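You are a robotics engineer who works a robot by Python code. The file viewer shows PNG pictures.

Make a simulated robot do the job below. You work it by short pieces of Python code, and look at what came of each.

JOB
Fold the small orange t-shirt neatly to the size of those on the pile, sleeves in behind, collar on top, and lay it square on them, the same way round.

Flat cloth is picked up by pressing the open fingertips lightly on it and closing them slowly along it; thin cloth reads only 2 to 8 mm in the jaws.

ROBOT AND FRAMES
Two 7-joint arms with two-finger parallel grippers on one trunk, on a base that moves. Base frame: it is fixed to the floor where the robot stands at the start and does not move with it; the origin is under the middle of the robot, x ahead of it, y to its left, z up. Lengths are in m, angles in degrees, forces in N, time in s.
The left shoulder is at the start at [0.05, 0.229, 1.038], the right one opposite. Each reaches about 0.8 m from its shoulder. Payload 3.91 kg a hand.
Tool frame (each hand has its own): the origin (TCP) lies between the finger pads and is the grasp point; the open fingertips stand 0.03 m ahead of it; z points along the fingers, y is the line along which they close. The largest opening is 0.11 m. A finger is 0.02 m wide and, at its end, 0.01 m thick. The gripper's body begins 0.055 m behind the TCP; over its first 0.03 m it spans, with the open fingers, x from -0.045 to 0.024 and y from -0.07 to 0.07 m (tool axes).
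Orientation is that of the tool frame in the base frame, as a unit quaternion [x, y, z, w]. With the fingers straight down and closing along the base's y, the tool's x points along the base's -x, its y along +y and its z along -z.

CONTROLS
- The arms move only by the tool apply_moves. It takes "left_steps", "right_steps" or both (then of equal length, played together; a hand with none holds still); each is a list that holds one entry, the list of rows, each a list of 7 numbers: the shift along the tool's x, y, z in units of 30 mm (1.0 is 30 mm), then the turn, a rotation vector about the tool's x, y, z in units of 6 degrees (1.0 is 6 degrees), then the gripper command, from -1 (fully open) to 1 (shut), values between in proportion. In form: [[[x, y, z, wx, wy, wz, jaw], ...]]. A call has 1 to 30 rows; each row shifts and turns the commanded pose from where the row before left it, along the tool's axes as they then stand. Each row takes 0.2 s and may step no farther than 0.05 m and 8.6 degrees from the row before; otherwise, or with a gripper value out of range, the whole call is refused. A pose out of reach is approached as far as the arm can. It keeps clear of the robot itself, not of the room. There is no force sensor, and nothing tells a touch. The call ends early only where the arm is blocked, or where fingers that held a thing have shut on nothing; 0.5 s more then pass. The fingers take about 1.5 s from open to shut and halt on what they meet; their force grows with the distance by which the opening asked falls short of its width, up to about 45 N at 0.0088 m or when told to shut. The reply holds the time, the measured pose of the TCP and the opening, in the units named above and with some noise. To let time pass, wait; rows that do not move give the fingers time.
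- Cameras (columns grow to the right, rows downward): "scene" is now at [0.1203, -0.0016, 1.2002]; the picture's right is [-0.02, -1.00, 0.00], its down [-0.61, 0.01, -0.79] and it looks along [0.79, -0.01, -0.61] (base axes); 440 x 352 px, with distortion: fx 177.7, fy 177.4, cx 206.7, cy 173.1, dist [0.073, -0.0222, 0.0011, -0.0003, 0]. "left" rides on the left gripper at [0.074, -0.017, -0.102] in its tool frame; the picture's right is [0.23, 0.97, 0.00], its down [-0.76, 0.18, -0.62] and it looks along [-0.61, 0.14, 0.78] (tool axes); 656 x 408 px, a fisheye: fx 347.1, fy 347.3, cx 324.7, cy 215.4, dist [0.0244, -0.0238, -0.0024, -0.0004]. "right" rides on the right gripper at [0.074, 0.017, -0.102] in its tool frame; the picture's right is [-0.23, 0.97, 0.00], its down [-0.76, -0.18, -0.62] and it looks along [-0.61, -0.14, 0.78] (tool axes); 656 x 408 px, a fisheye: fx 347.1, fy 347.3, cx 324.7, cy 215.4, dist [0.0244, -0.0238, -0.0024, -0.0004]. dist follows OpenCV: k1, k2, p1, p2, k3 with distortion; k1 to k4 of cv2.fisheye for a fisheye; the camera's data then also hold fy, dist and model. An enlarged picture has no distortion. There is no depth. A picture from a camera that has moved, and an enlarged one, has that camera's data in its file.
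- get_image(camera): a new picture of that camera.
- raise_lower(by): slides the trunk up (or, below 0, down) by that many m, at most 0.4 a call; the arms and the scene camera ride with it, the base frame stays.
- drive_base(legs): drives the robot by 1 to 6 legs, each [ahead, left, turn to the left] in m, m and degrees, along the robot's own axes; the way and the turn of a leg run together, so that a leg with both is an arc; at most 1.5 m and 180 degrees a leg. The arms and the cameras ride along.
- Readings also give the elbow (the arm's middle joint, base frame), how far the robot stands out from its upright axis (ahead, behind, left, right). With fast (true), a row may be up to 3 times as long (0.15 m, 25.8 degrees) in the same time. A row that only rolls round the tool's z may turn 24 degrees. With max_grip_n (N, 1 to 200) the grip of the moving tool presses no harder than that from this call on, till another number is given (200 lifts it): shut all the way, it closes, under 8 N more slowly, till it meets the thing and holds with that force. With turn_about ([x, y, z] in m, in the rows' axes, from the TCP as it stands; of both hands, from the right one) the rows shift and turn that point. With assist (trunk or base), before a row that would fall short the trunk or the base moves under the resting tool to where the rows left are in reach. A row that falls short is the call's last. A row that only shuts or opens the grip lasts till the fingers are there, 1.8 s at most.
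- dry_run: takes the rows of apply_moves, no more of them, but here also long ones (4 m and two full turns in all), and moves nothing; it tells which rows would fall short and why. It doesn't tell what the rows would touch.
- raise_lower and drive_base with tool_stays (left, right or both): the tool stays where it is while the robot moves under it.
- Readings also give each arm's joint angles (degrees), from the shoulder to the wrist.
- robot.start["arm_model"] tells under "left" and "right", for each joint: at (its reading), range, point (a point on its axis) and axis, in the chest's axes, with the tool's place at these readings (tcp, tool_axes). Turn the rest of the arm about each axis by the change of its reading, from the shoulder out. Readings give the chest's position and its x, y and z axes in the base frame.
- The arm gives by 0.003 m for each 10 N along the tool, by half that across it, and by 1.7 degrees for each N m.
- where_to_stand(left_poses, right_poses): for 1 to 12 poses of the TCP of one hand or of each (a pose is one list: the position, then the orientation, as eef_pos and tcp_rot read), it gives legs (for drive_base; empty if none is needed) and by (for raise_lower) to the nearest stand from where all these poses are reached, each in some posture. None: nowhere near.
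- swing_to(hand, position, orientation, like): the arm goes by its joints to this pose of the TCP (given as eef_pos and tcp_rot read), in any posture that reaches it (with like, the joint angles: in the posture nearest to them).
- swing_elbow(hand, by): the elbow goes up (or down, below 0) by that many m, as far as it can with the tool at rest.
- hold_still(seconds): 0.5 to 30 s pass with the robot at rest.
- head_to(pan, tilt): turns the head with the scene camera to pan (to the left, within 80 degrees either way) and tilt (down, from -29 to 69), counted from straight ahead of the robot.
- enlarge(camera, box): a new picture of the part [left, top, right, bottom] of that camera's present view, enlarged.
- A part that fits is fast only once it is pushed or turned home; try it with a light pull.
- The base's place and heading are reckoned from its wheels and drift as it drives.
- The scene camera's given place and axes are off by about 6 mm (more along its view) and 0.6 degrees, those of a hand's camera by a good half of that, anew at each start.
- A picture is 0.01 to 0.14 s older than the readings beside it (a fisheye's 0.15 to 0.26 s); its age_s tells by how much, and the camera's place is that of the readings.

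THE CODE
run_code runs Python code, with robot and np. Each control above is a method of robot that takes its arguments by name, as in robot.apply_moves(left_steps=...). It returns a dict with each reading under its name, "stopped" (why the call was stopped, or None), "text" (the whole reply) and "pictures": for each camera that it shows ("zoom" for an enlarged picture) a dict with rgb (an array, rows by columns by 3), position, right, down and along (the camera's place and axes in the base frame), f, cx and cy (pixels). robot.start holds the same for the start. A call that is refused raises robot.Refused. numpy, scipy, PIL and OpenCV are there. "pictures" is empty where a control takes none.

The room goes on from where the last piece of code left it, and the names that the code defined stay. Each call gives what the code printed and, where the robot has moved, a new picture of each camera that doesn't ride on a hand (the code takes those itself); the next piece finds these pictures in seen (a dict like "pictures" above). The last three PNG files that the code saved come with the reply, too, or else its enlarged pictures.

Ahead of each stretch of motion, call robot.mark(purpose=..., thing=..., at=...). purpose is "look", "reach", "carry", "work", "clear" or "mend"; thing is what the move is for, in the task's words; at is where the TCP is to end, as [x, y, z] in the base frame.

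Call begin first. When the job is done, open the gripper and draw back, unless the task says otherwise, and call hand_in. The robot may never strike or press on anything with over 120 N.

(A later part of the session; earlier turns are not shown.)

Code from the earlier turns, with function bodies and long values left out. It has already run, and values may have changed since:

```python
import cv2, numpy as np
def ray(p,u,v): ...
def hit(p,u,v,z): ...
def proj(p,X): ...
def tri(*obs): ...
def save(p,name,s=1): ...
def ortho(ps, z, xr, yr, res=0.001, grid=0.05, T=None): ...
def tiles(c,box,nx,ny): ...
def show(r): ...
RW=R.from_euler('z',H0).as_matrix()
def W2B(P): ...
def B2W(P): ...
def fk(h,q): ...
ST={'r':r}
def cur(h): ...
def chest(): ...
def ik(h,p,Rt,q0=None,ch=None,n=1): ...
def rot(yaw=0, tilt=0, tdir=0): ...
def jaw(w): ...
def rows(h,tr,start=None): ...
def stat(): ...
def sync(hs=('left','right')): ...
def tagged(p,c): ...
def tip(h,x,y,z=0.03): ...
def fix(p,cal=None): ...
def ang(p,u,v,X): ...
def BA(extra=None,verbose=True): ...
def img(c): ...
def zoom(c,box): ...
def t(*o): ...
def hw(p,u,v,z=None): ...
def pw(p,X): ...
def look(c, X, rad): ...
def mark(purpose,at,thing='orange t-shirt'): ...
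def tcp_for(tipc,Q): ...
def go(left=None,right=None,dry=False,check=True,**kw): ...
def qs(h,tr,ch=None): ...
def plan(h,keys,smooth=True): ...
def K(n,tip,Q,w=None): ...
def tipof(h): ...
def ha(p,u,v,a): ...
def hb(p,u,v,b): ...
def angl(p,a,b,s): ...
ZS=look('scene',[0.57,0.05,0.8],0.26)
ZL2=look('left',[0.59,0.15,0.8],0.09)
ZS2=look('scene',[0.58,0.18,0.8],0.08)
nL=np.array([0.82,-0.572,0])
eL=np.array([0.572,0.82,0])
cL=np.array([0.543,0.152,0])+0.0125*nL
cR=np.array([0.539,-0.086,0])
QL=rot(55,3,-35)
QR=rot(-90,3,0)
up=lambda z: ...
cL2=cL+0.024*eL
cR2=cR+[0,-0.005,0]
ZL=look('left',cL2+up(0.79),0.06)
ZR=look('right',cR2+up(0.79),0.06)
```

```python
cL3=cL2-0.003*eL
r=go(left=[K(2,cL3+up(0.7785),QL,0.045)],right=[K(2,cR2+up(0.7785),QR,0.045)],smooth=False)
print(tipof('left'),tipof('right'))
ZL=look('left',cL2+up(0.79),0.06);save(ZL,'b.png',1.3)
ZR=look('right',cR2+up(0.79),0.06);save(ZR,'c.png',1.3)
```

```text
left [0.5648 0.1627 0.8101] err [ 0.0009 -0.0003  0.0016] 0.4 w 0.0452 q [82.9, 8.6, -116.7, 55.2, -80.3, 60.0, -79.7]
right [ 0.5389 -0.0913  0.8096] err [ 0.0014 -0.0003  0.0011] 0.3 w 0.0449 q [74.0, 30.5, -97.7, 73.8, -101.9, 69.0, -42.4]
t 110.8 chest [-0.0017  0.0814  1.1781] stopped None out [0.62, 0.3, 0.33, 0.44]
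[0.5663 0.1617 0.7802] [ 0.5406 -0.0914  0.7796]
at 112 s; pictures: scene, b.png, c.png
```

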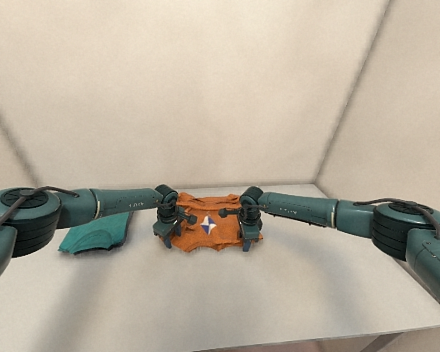

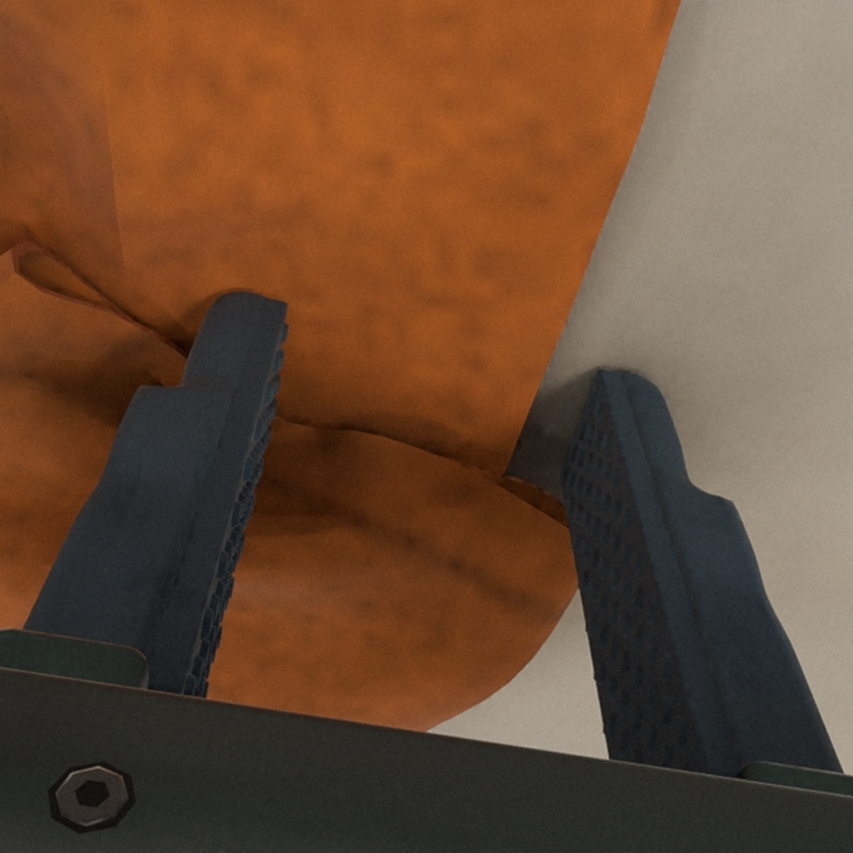

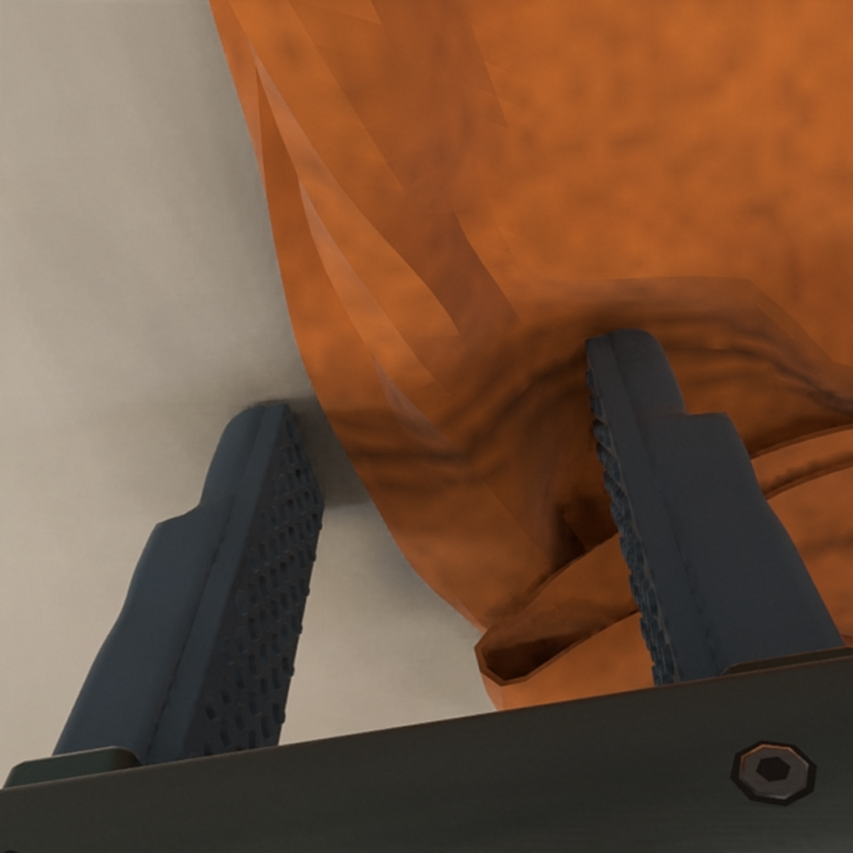

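```python
ZT=0.779
r=go(left=[(8,None,None,0.0),(1,None,None,0.0)],right=[(8,None,None,0.0),(1,None,None,0.0)])
ZL=look('left',cL2+up(0.79),0.06);save(ZL,'b.png',1.3)
ZR=look('right',cR2+up(0.79),0.06);save(ZR,'c.png',1.3)
```

```text
left [0.5654 0.1617 0.8106] err [ 0.0014 -0.0012  0.0021] 0.4 w 0.0058 q [82.8, 8.4, -116.4, 54.6, -80.0, 60.3, -80.3]
right [ 0.5387 -0.0912  0.8098] err [ 0.0013 -0.0002  0.0013] 0.3 w 0.0029 q [73.9, 30.7, -97.5, 73.9, -101.7, 68.9, -42.4]
t 119.7 chest [-0.0018  0.0813  1.178 ] stopped None out [0.62, 0.3, 0.33, 0.44]
at 120 s; pictures: scene, b.png, c.png
```

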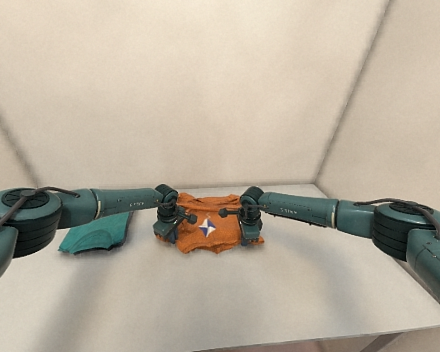

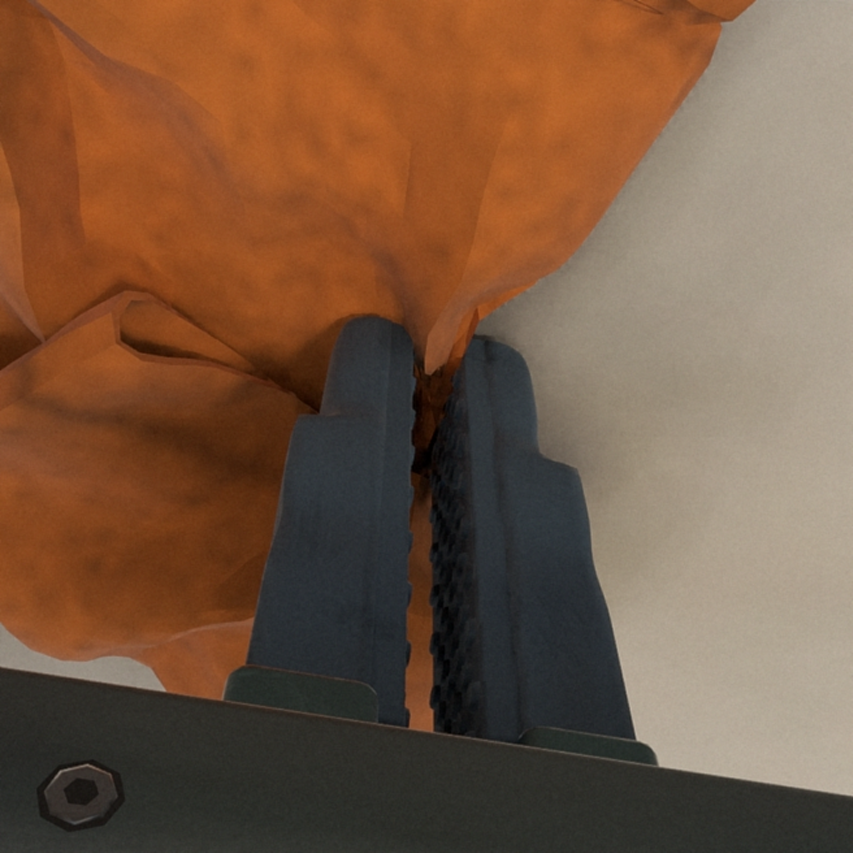

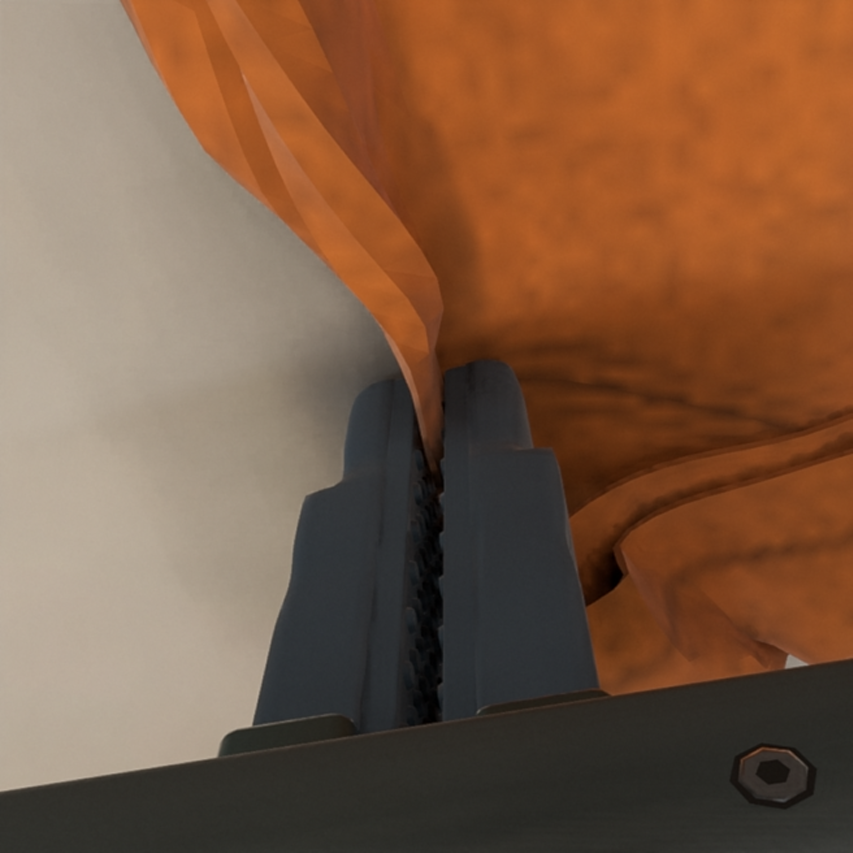

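```python
BC=0.04
kl=[K(5,[0.57,0.165,0.86],rot(70,5,-20),0),K(8,[0.56,BC+0.128,1.08],rot(95,15,0),0),K(7,[0.46,BC+0.128,1.26],rot(105,20,0),0)]
kr=[K(5,[0.555,-0.092,0.86],rot(-92,5,0),0),K(8,[0.56,BC-0.134,1.08],rot(-100,15,0),0),K(7,[0.46,BC-0.134,1.26],rot(-105,20,0),0)]
mark('work',[0.45,0.168,1.29])
r=go(left=kl,right=kr)
Za=look('scene',[0.46,BC,1.07],0.36);save(Za,'a.png',2.3)
save(img('left'),'b.png',1.3);save(img('right'),'c.png',1.3)
```

```text
left [0.4493 0.1678 1.288 ] err [-0.0004 -0.0002 -0.0002] 0.2 w 0.0032 q [140.3, 23.5, -103.7, 87.8, -62.2, 90.2, -14.8]
right [ 0.4499 -0.0944  1.2882] err [ 0.0001 -0.0004  0.    ] 0.3 w 0.0029 q [130.3, 40.3, -89.3, 94.7, -73.4, 102.5, -17.6]
t 124.2 chest [-0.0014  0.0814  1.1789] stopped None out [0.49, 0.3, 0.4, 0.48]
at 126 s; pictures: scene, a.png, b.png, c.png
```

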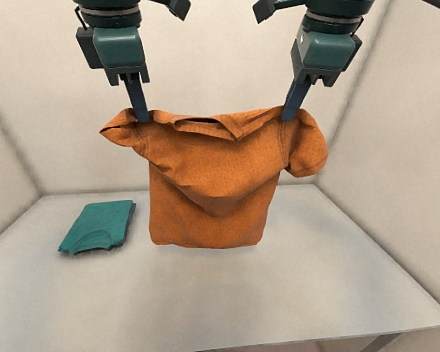

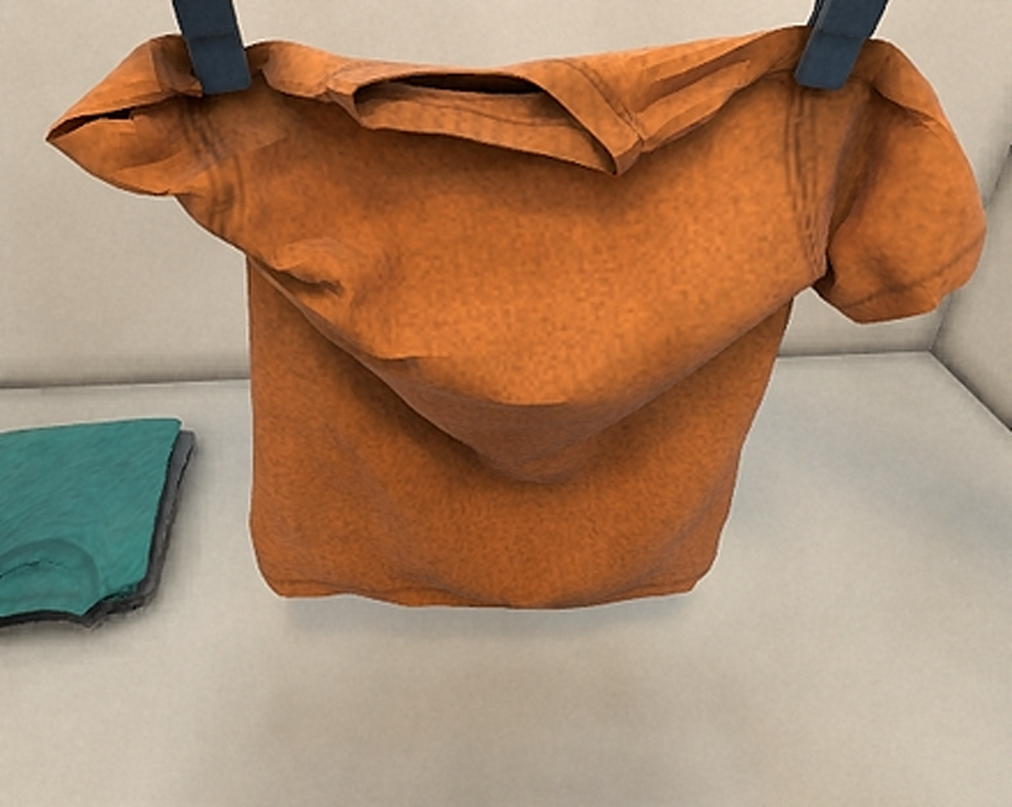

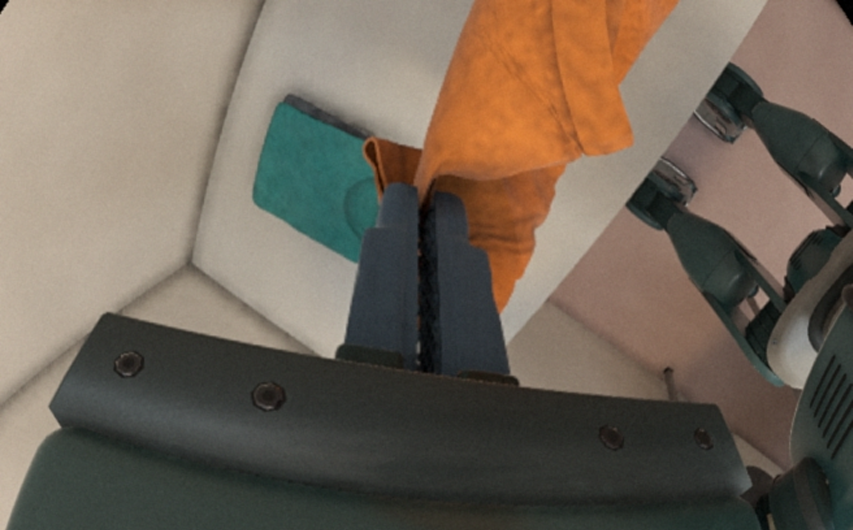

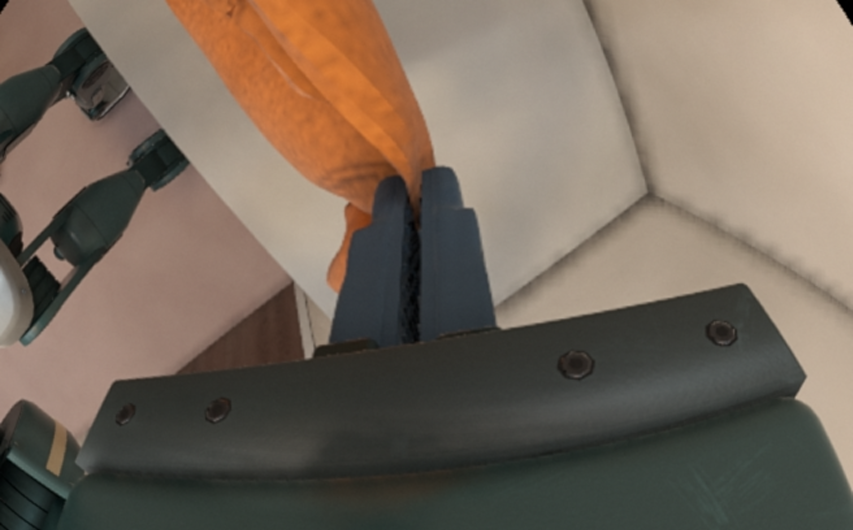

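```python
Z1_=look('scene',[0.46,0.2,1.2],0.11);Z2_=look('scene',[0.46,-0.14,1.19],0.11)
save(np.hstack([cv2.resize(z['rgb'],None,fx=1.7,fy=1.7,interpolation=cv2.INTER_CUBIC) for z in(Z1_,Z2_)]),'a.png')
Z3_=zoom('left',[230,50,470,280]);save(Z3_,'b.png',1.5)
```

```text
at 126 s; pictures: a.png, b.png
```

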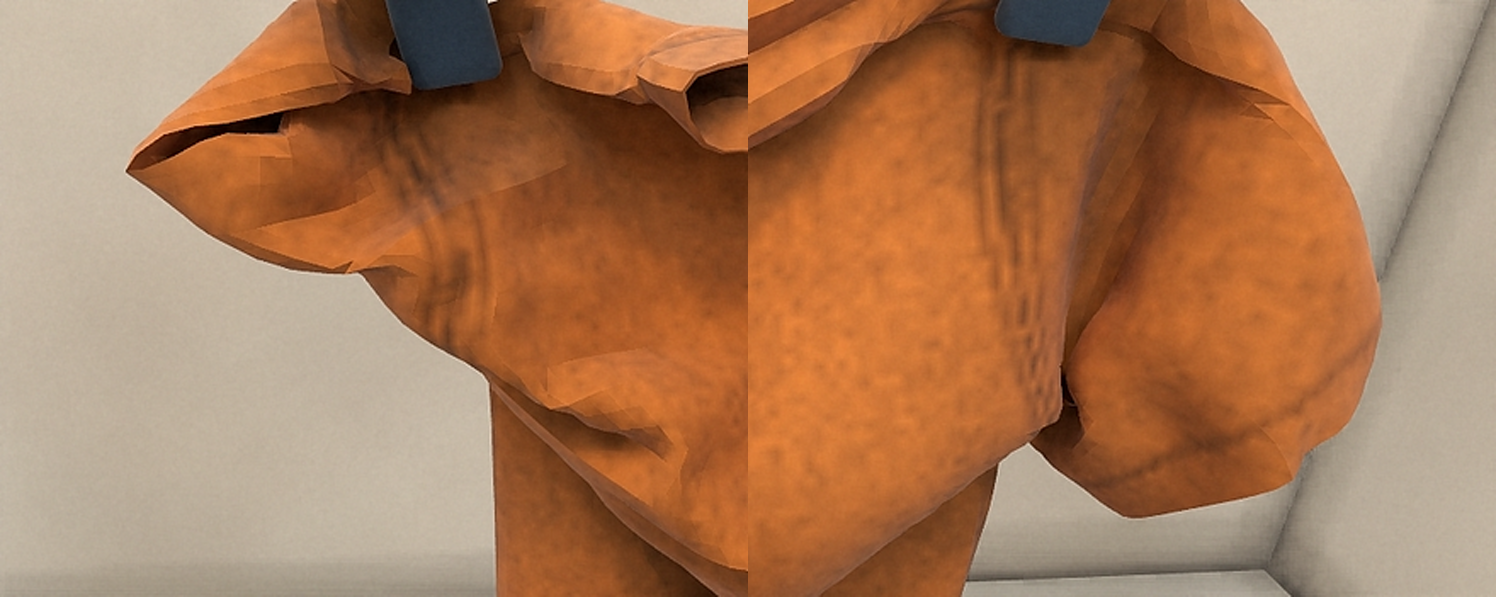

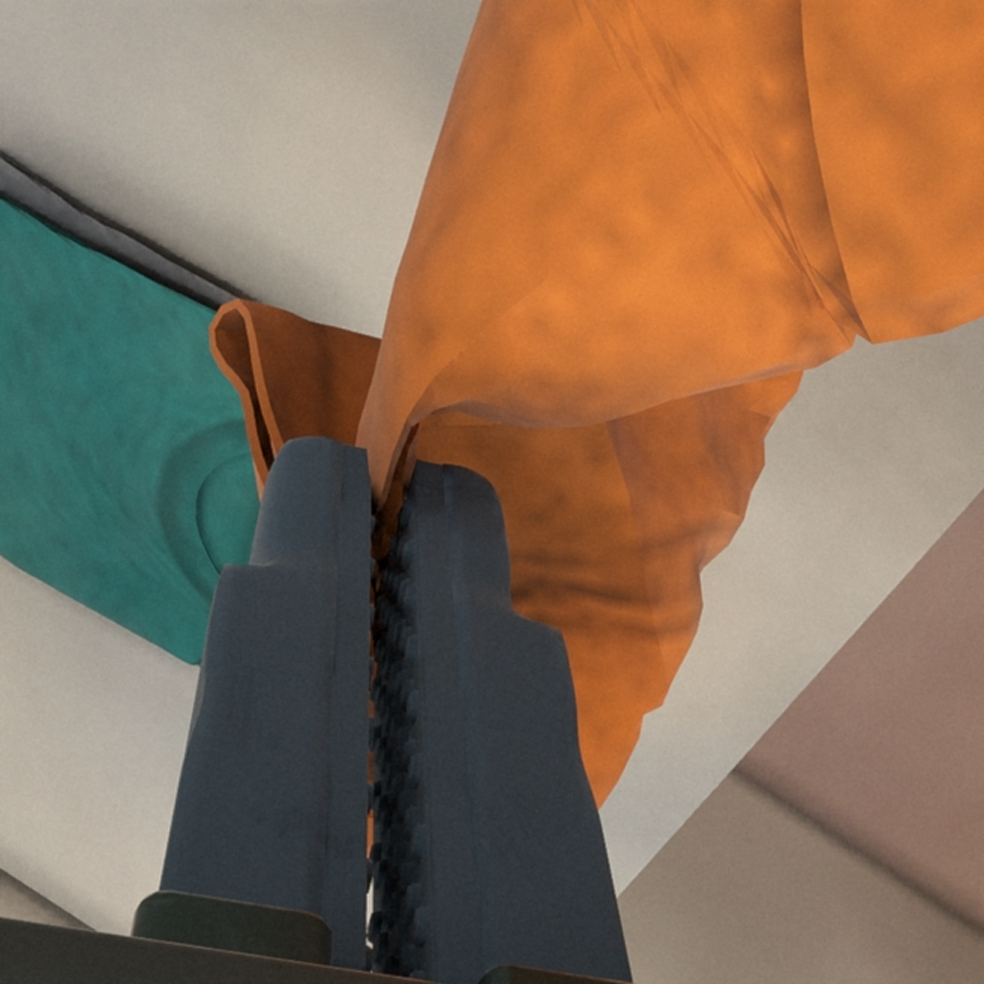

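```python
hl,hr=BC+0.129,BC-0.135
kl=[K(7,[0.25,hl,1.25],rot(100,12,-30),0),K(4,[0.245,hl,1.15],rot(98,5,-30),0),K(6,[0.36,hl,1.05],rot(95,0,0),0)]
kr=[K(7,[0.25,hr,1.25],rot(-100,12,30),0),K(4,[0.245,hr,1.15],rot(-98,5,30),0),K(6,[0.36,hr,1.05],rot(-95,0,0),0)]
go(left=kl,right=kr,dry=True);qs('left',plan('left',kl));qs('right',plan('right',kr))
print(ha(Za,280/2.3,595/2.3,0.46),ha(Za,692/2.3,590/2.3,0.46),ha(Za,520/2.3,608/2.3,0.45))
for zc in(1.178,1.12,1.08):
  for tl in(0,10):
    print(zc,tl,ik('left',tcp_for([0.715,hl,0.79],rot(90,tl,0)),rot(90,tl,0),ch=[0.09,0.05,zc])[1],ik('right',tcp_for([0.715,hr,0.79],rot(-90,tl,0)),rot(-90,tl,0),ch=[0.09,0.05,zc])[1])
```

```text
left 17 rows; max step 0.04 1.8
right 17 rows; max step 0.04 1.8
every row is in reach
3 [0.3553 0.1699 1.286 ] [146.  31. -99. 103. -53.  91.  -6.] 0.0 0.0
6 [0.2548 0.1719 1.2817] [152.  36. -93. 116. -41.  91.   2.] 0.0 0.0
9 [0.2432 0.1714 1.2384] [149.  37. -94. 123. -40.  87.   3.] 0.0 0.0
12 [0.2506 0.17   1.1591] [ 142.   35. -100.  131.  -48.   78.    5.] 0.0 0.0
15 [0.3244 0.1693 1.1014] [ 131.   31. -110.  123.  -59.   75.   -3.] 0.0 0.0
17 [0.36  0.169 1.08 ] [ 127.   29. -112.  116.  -62.   75.   -9.] 0.0 0.0
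3 [ 0.3553 -0.0959  1.286 ] [135.  48. -85. 109. -61. 105.  -9.] 0.0 0.0
6 [ 0.2548 -0.0979  1.2817] [141.  54. -79. 122. -44. 106.   1.] 0.0 0.0
9 [ 0.2432 -0.0974  1.2384] [138.  56. -81. 129. -43. 102.   2.] 0.0 0.0
12 [ 0.2506 -0.096   1.1591] [129.  58. -87. 138. -52.  95.   2.] 0.0 0.0
15 [ 0.3244 -0.0953  1.1014] [118.  54. -96. 130. -68.  91.  -8.] 0.0 0.0
17 [ 0.36  -0.095  1.08 ] [114.  51. -99. 123. -72.  90. -13.] 0.0 0.0
[0.46   0.1896 0.9175] [ 0.46   -0.0962  0.9008] [0.45   0.0278 0.9044]
1.178 0 (np.float64(0.0007472579326811223), np.float64(0.19514242680654795)) (np.float64(1.149976301227706e-05), np.float64(0.0027388665363190226))
1.178 10 (np.float64(4.425224625489654e-06), np.float64(0.0008017248366971842)) (np.float64(3.839827687746505e-06), np.float64(0.0005762694876998611))
1.12 0 (np.float64(9.475021814917755e-06), np.float64(0.002415383713315122)) (np.float64(6.413122644734066e-06), np.float64(0.0015143364837593672))
1.12 10 (np.float64(3.158219707874973e-06), np.float64(0.0005931951148764946)) (np.float64(2.913910255517378e-06), np.float64(0.0004525728626821018))
1.08 0 (np.float64(7.113509243723944e-06), np.float64(0.0018419252582572883)) (np.float64(5.352246448766771e-06), np.float64(0.0012852946132904579))
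1.08 10 (np.float64(2.7424047038047863e-06), np.float64(0.0005469142010820268)) (np.float64(2.583398203836237e-06), np.float64(0.00042817109070317525))
at 126 s; pictures: scene
```

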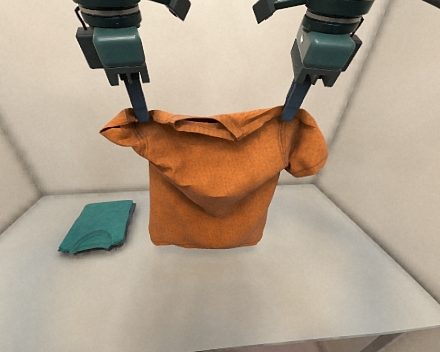

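```python
def drive(a,l,tn=0,**kw):
    r=robot.drive_base(legs=[[a,l,tn]],**kw);ST['r']=r;sync()
    if r['stopped']:print(r['text'])
    stat();return r
mark('work',[0.19,0.17,1.17])
drive(-0.10,0.0)
kl=[K(6,[0.195,hl,1.255],rot(100,8,-30),0),K(5,[0.19,hl,1.14],rot(98,0,-30),0)]
kr=[K(6,[0.195,hr,1.255],rot(-100,8,30),0),K(5,[0.19,hr,1.14],rot(-98,0,30),0)]
r=go(left=kl,right=kr)
save(img('left'),'b.png',1.3);save(img('right'),'c.png',1.3)
```

```text
left [0.348  0.166  1.2876] err [0. 0. 0.] 0.0 w 0.0032 q [140.2, 23.5, -103.7, 87.7, -62.2, 90.2, -14.8]
right [ 0.3483 -0.0956  1.2881] err [0. 0. 0.] 0.0 w 0.0029 q [130.3, 40.2, -89.2, 94.8, -73.4, 102.5, -17.6]
t 128.2 chest [-0.1029  0.0795  1.1787] stopped None out [0.49, 0.3, 0.4, 0.48]
left [0.19   0.1685 1.1699] err [ 0.     -0.0005 -0.0001] 0.3 w 0.0032 q [137.5, 32.7, -101.6, 120.7, -48.1, 84.1, -1.1]
right [ 0.1896 -0.0958  1.1697] err [-0.0004 -0.0008 -0.0003] 0.3 w 0.0029 q [129.0, 52.9, -92.1, 127.8, -53.6, 97.9, -4.2]
t 131.4 chest [-0.1031  0.0794  1.1782] stopped None out [0.35, 0.3, 0.44, 0.53]
at 132 s; pictures: scene, b.png, c.png
```

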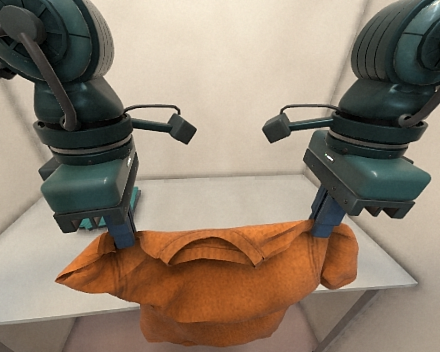

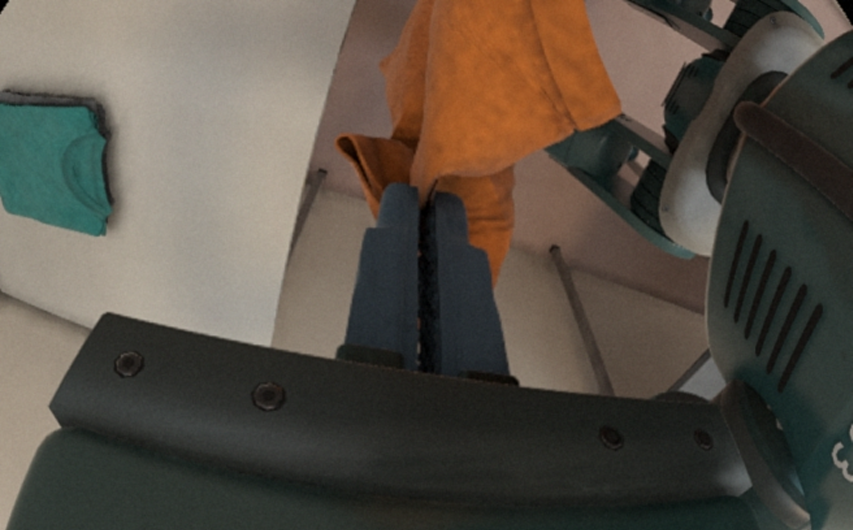

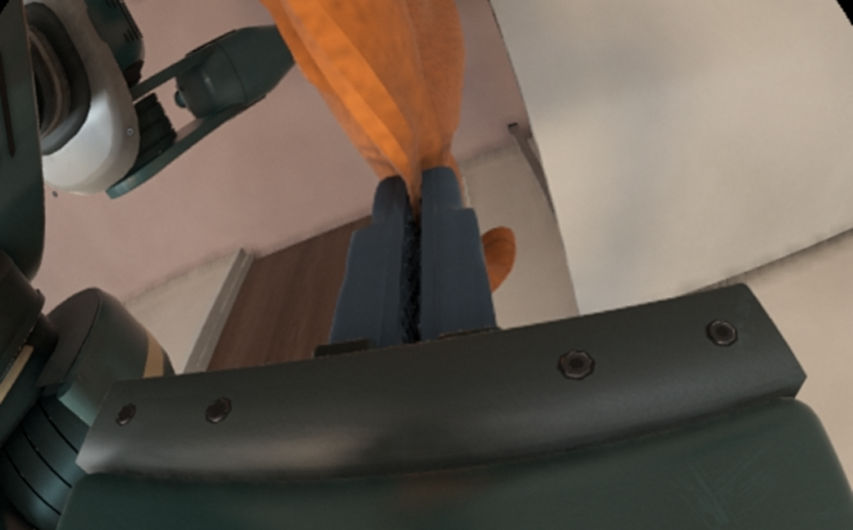

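```python
Lk=img('left');Rk=img('right');cb=chest()[0]
def rayW(p,u,v):
    o,d=ray(fix(p),u,v);return B2W(o),d@RW
def mtri(l,r_):
    o1,d1=rayW(Lk,l[0]/1.3,l[1]/1.3);o2,d2=rayW(Rk,r_[0]/1.3,r_[1]/1.3);o2=o2.copy();o2[1]=2*cb[1]-o2[1];d2=d2*[1,-1,1]
    s_=np.linalg.lstsq(np.stack([d1,-d2],1),o2-o1,rcond=None)[0];A=o1+s_[0]*d1;B=o2+s_[1]*d2
    print((A+B)/2-[cb[0],cb[1],0],np.linalg.norm(A-B))
mtri((671,213),(130,131));mtri((633,155),(178,99));mtri((690,257),(112,195))
for z in(0.95,0.85,0.75,0.6,0.5):print(z,hw(Lk,661/1.3,200/1.3,z)-[cb[0],cb[1],0],hw(Rk,245/1.3,30/1.3,z)-[cb[0],cb[1],0],hw(Rk,150/1.3,140/1.3,z)-[cb[0],cb[1],0])
```

```text
[0.0199 0.1128 0.9125] 0.006754485471816763
[-0.0334  0.1157  0.718 ] 0.0024572858458952744
[-0.0908  0.1637  0.8672] 0.0008012200434762514
0.95 [0.0655 0.0966 0.95  ] [ 0.1909 -0.0931  0.95  ] [ 0.0687 -0.1293  0.95  ]
0.85 [-0.0137  0.122   0.85  ] [ 0.1508 -0.0882  0.85  ] [-0.0094 -0.1357  0.85  ]
0.75 [-0.0929  0.1474  0.75  ] [ 0.1107 -0.0833  0.75  ] [-0.0875 -0.1421  0.75  ]
0.6 [-0.2116  0.1854  0.6   ] [ 0.0506 -0.076   0.6   ] [-0.2047 -0.1517  0.6   ]
0.5 [-0.2908  0.2108  0.5   ] [ 0.0105 -0.0712  0.5   ] [-0.2828 -0.1581  0.5   ]
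at 134 s; pictures: none, as the robot has not moved
```

```python
mark('work',[0.715,0.17,0.82])
kl=[K(6,[0.285,hl,1.0],rot(96,0,0),0)];kr=[K(6,[0.285,hr,1.0],rot(-96,0,0),0)]
r=go(left=kl,right=kr)
drive(0.22,0.0)
kl=[K(6,[0.63,hl,0.87],rot(92,0,0),0)];kr=[K(6,[0.63,hr,0.87],rot(-92,0,0),0)]
r=go(left=kl,right=kr)
r=robot.head_to(pan=0,tilt=50);ST['r']=r
save(img('left'),'b.png',1.3);save(img('right'),'c.png',1.3)
Za=look('scene',[0.5,BC,0.8],0.3);save(Za,'a.png',2.3)
```

```text
left [0.2855 0.1686 1.0297] err [ 0.0005 -0.0004 -0.0003] 0.0 w 0.0032 q [119.7, 27.3, -115.7, 112.6, -69.0, 70.9, -9.2]
right [ 0.285  -0.0953  1.0293] err [-0.     -0.0003 -0.0007] 0.1 w 0.0029 q [110.4, 49.0, -105.7, 119.7, -78.5, 83.5, -15.0]
t 135.5 chest [-0.1028  0.0795  1.1785] stopped None out [0.45, 0.3, 0.42, 0.52]
left [0.5052 0.1724 1.0298] err [0. 0. 0.] 0.0 w 0.0032 q [119.7, 27.4, -115.7, 112.7, -69.0, 70.9, -9.2]
right [ 0.5043 -0.0916  1.0298] err [0. 0. 0.] 0.0 w 0.0029 q [110.4, 49.0, -105.7, 119.8, -78.4, 83.5, -14.9]
t 137.7 chest [0.1169 0.083  1.1785] stopped None out [0.45, 0.3, 0.42, 0.52]
left [0.6301 0.1688 0.8994] err [ 0.0001 -0.0002 -0.0006] 0.4 w 0.0032 q [98.1, 16.2, -119.8, 79.1, -76.3, 65.0, -31.2]
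right [ 0.6308 -0.0959  0.9002] err [ 0.0008 -0.0009  0.0002] 0.1 w 0.0029 q [93.0, 35.2, -110.8, 86.5, -86.1, 71.3, -37.0]
t 139.8 chest [0.1171 0.0829 1.1788] stopped None out [0.57, 0.3, 0.37, 0.47]
at 141 s; pictures: scene, b.png, c.png, a.png
```

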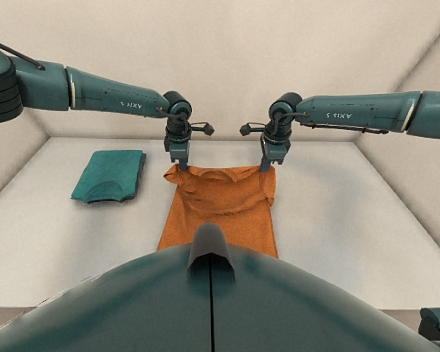

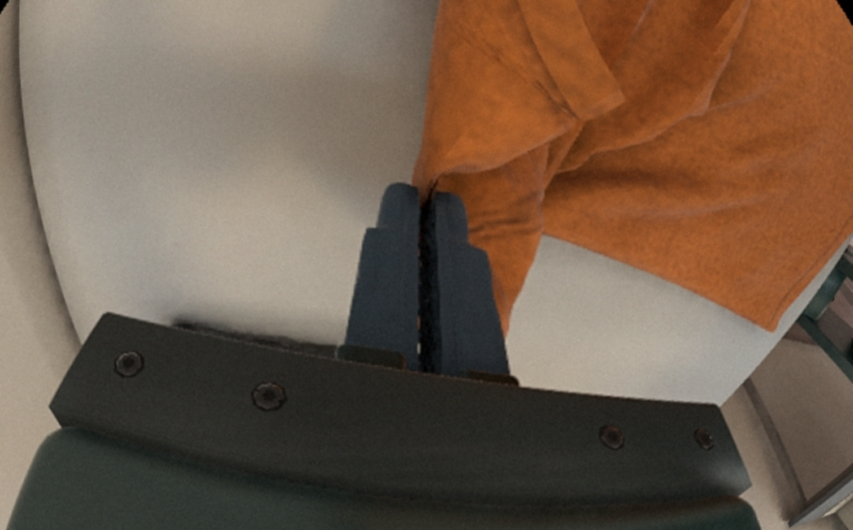

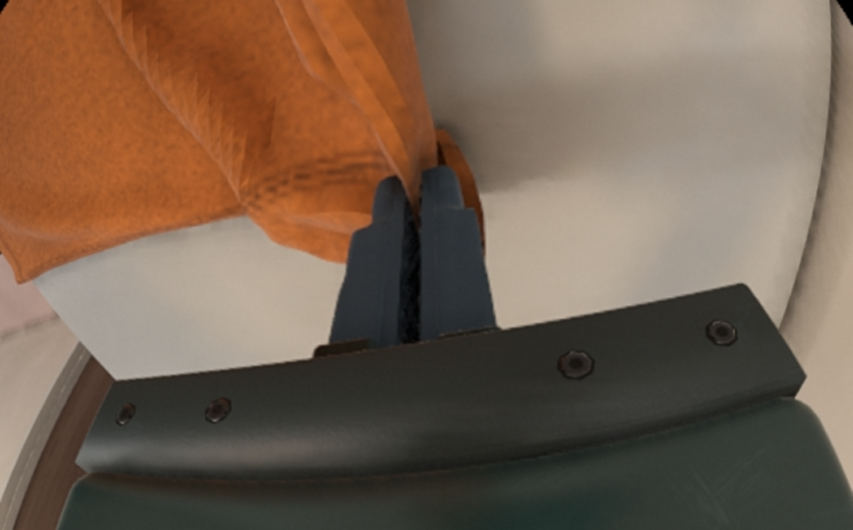

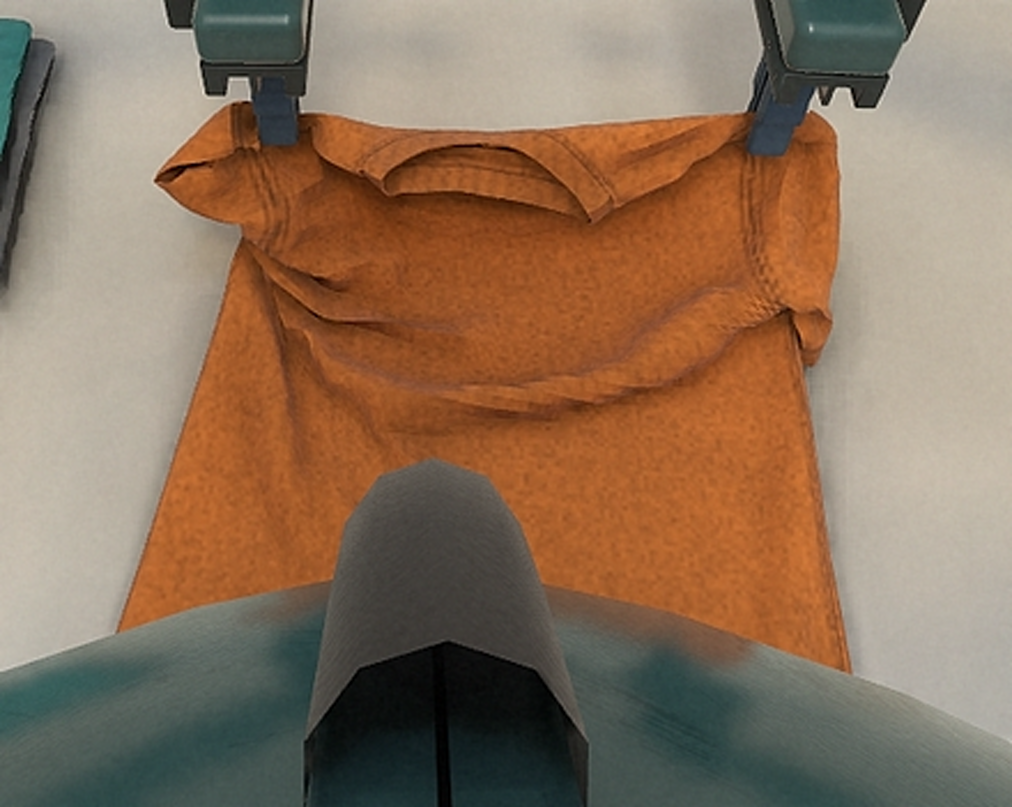

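```python
Lk=img('left');Rk=img('right')
print(hw(Lk,775/1.3,331/1.3,0.782),hw(Lk,543/1.3,236/1.3,0.785),hw(Lk,725/1.3,403/1.3,ZT),hw(Lk,850/1.3,248/1.3,ZT))
print(hw(Rk,19/1.3,283/1.3,0.778),hw(Rk,243/1.3,216/1.3,0.785),hw(Rk,112/1.3,378/1.3,ZT))
print(hw(Za,120/2.3,630/2.3,0.782),hw(Za,235/2.3,260/2.3,0.785),hw(Za,850/2.3,668/2.3,0.782),hw(Za,805/2.3,370/2.3,0.785),hw(Za,815/2.3,365/2.3,0.78))
Zx=look('scene',[0.6,0.19,0.83],0.09);Zy=look('scene',[0.57,-0.12,0.82],0.09)
save(np.hstack([cv2.resize(z['rgb'],None,fx=1.7,fy=1.7,interpolation=cv2.INTER_CUBIC) for z in(Zx,Zy)]),'a.png')
```

```text
[0.289  0.2372 0.782 ] [0.5456 0.21   0.785 ] [0.2611 0.3405 0.779 ] [0.2625 0.137  0.779 ]
[ 0.2522 -0.1133  0.778 ] [ 0.5159 -0.1225  0.785 ] [ 0.2775 -0.243   0.779 ]
[0.3909 0.2281 0.782 ] [0.6036 0.2015 0.785 ] [ 0.3831 -0.116   0.782 ] [ 0.5392 -0.1261  0.785 ] [ 0.5455 -0.1344  0.78  ]
at 141 s; pictures: a.png
```

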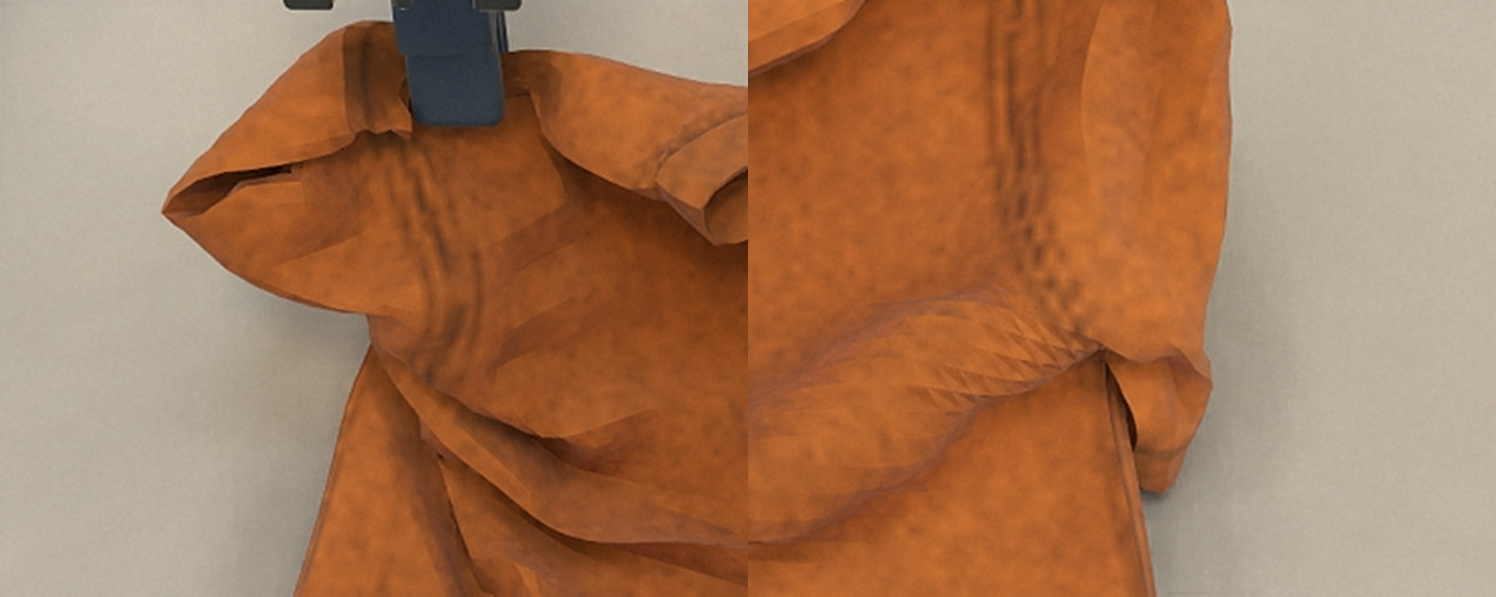

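```python
QL=rot(88,0,0);QR=rot(-92,0,0)
kl=[K(4,[0.665,0.145,0.822],QL,0),K(4,[0.692,0.158,0.789],QL,0)]
kr=[K(4,[0.675,-0.088,0.822],QR,0),K(4,[0.706,-0.108,0.789],QR,0)]
r=go(left=kl,right=kr)
save(img('left'),'b.png',1.3);save(img('right'),'c.png',1.3)
Za=look('scene',[0.6,BC,0.8],0.27);save(Za,'a.png',2.3)
```

```text
left [0.6918 0.1572 0.8191] err [-0.0002 -0.0008  0.0001] 0.2 w 0.0032 q [83.1, 3.9, -117.8, 46.9, -75.1, 64.6, -51.7]
right [ 0.7063 -0.1083  0.8192] err [ 0.0003 -0.0003  0.0002] 0.1 w 0.0029 q [80.6, 22.0, -108.8, 53.4, -83.6, 66.9, -55.7]
t 143.2 chest [0.1172 0.0829 1.1788] stopped None out [0.64, 0.3, 0.3, 0.4]
at 144 s; pictures: scene, b.png, c.png, a.png
```

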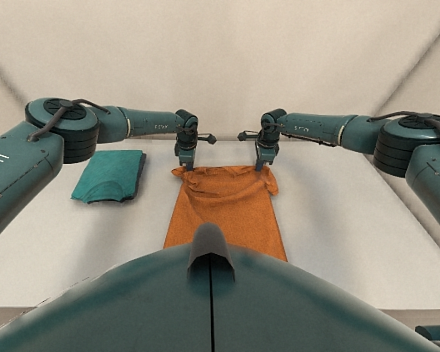

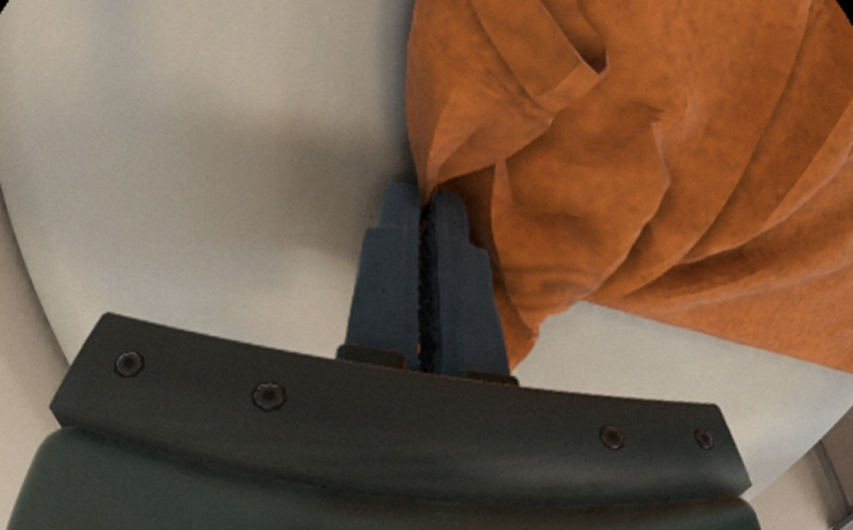

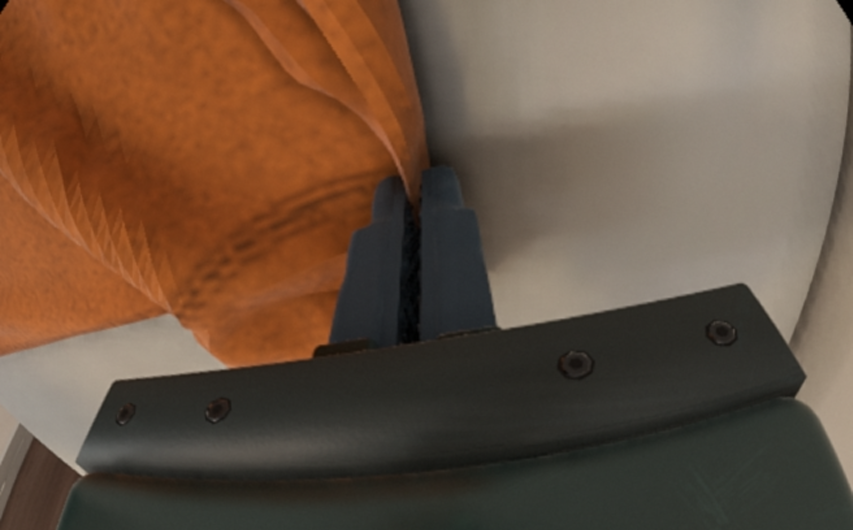

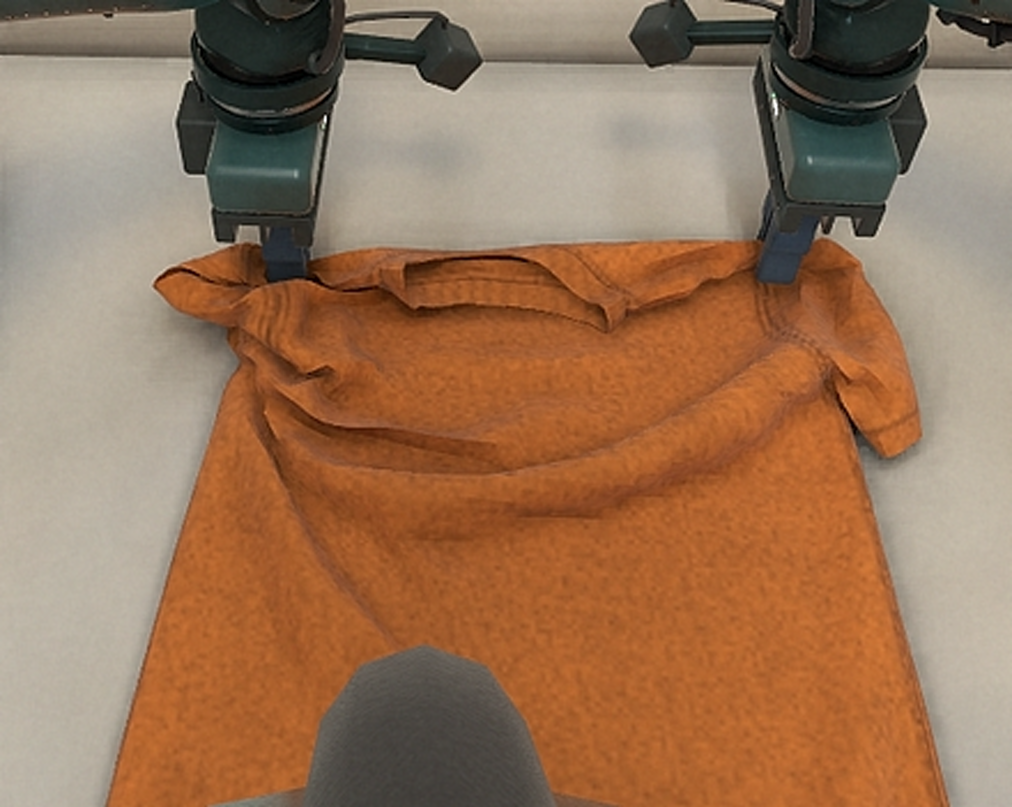

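```python
kl=[K(2,[0.697,0.158,0.788],QL,0.02),K(4,[0.735,0.155,0.79],rot(88,8,0),0.03),K(5,[0.72,0.14,0.92],rot(88,8,0),0.04)]
kr=[K(2,[0.711,-0.108,0.788],QR,0.02),K(4,[0.742,-0.111,0.79],rot(-92,8,0),0.03),K(5,[0.72,-0.1,0.92],rot(-92,8,0),0.04)]
mark('clear',[0.72,0.14,0.95])
r=go(left=kl,right=kr)
save(img('left'),'b.png',1.3);save(img('right'),'c.png',1.3)
Za=look('scene',[0.6,BC,0.8],0.27);save(Za,'a.png',2.3)
```

```text
left [0.7155 0.1395 0.949 ] err [-0.0003 -0.0005 -0.0007] 0.1 w 0.0412 q [98.8, 5.8, -117.4, 57.1, -73.5, 67.8, -45.2]
right [ 0.7165 -0.1009  0.9496] err [ 0.0007 -0.0009 -0.0001] 0.1 w 0.0383 q [95.8, 28.9, -108.2, 70.0, -85.1, 71.2, -46.6]
t 146.8 chest [0.1172 0.0829 1.1777] stopped None out [0.65, 0.3, 0.32, 0.44]
at 147 s; pictures: scene, b.png, c.png, a.png
```

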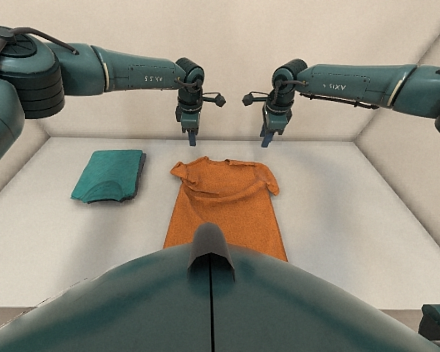

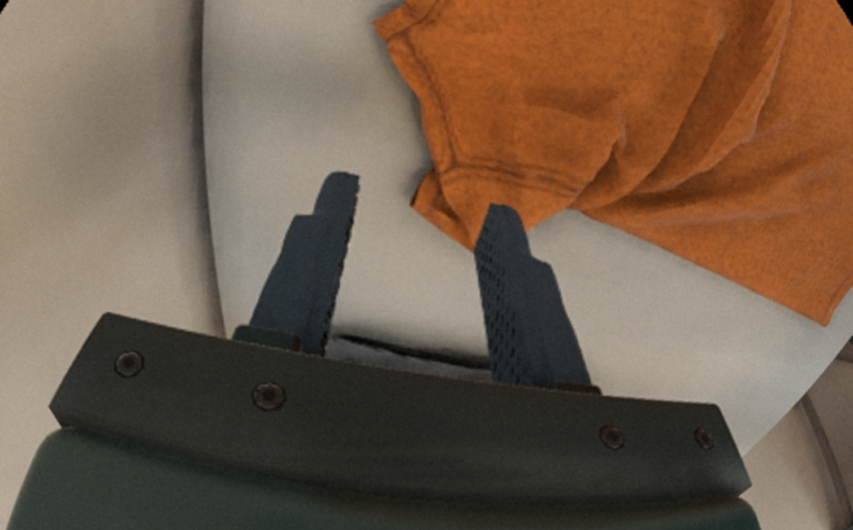

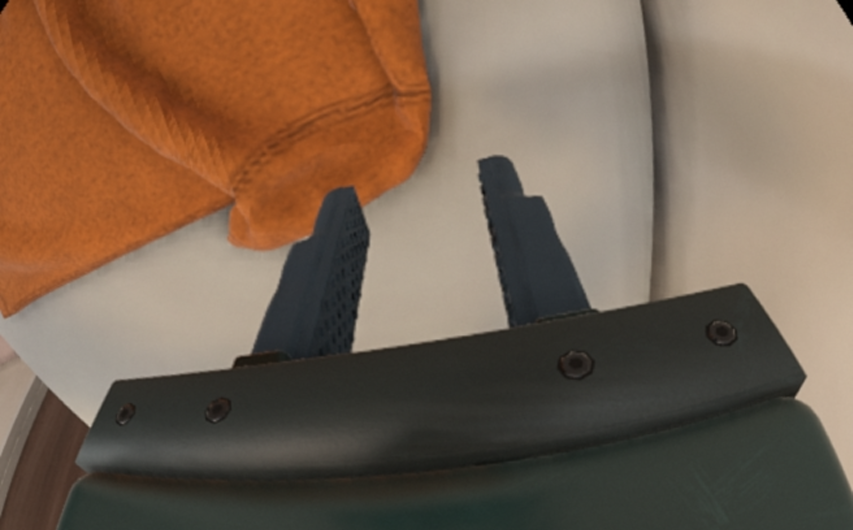

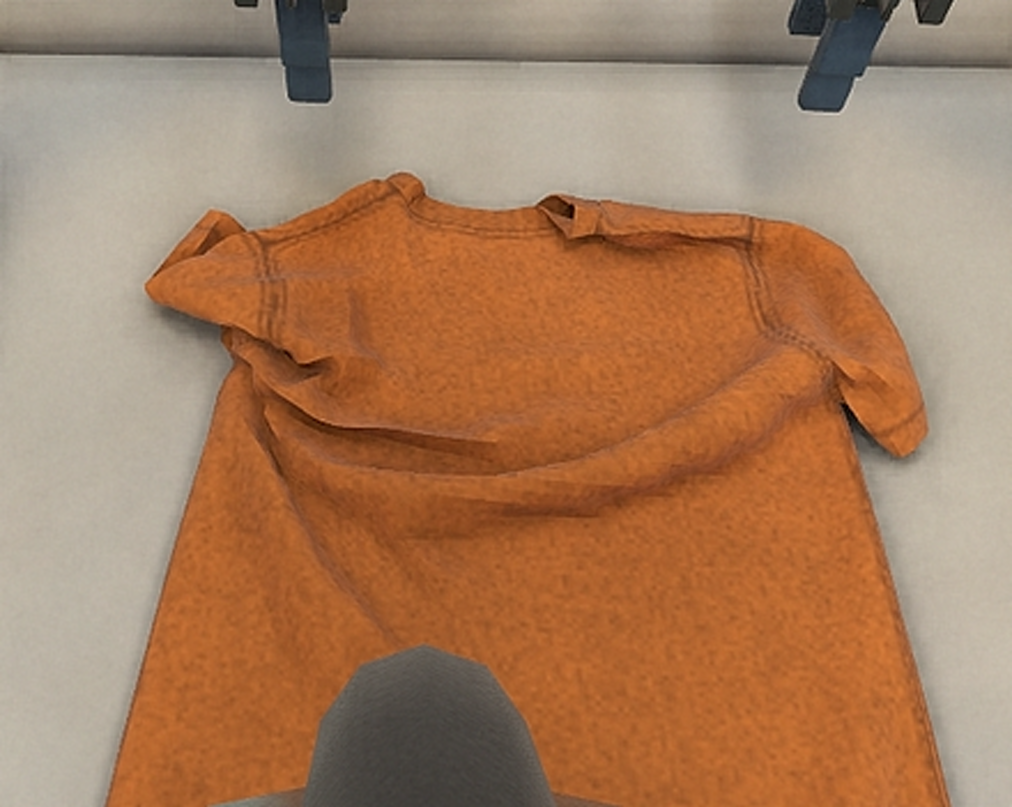

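```python
def topview(name,xr=(0.25,0.85),yr=(-0.28,0.36),z=0.784,res=0.0006,extra=()):
    p=img('scene');c=[pw(p,[x,y,z]) for x in xr for y in yr];c=np.array(c)
    l,t_=np.maximum(c.min(0),0);r_,b=np.minimum(c.max(0),[440,352])
    ts=tiles('scene',[l,t_,r_,b],3,3)
    o=ortho([fix(q) for q in [p]+ts+list(extra)],z,xr,yr,res=res,grid=0.05,T=W2B);save(o,name);return ts
TS=topview('a.png')
Zx=look('scene',[0.66,0.19,0.79],0.08);Zy=look('scene',[0.64,-0.14,0.79],0.09)
save(np.hstack([cv2.resize(z['rgb'],None,fx=1.7,fy=1.7,interpolation=cv2.INTER_CUBIC) for z in(Zx,Zy)]),'b.png')
ZL=look('left',[0.67,0.19,0.79],0.08);ZR=look('right',[0.65,-0.14,0.79],0.09)
save(np.hstack([ZL['rgb'],ZR['rgb']]),'c.png',1.15)
```

```text
at 147 s; pictures: a.png, b.png, c.png
```

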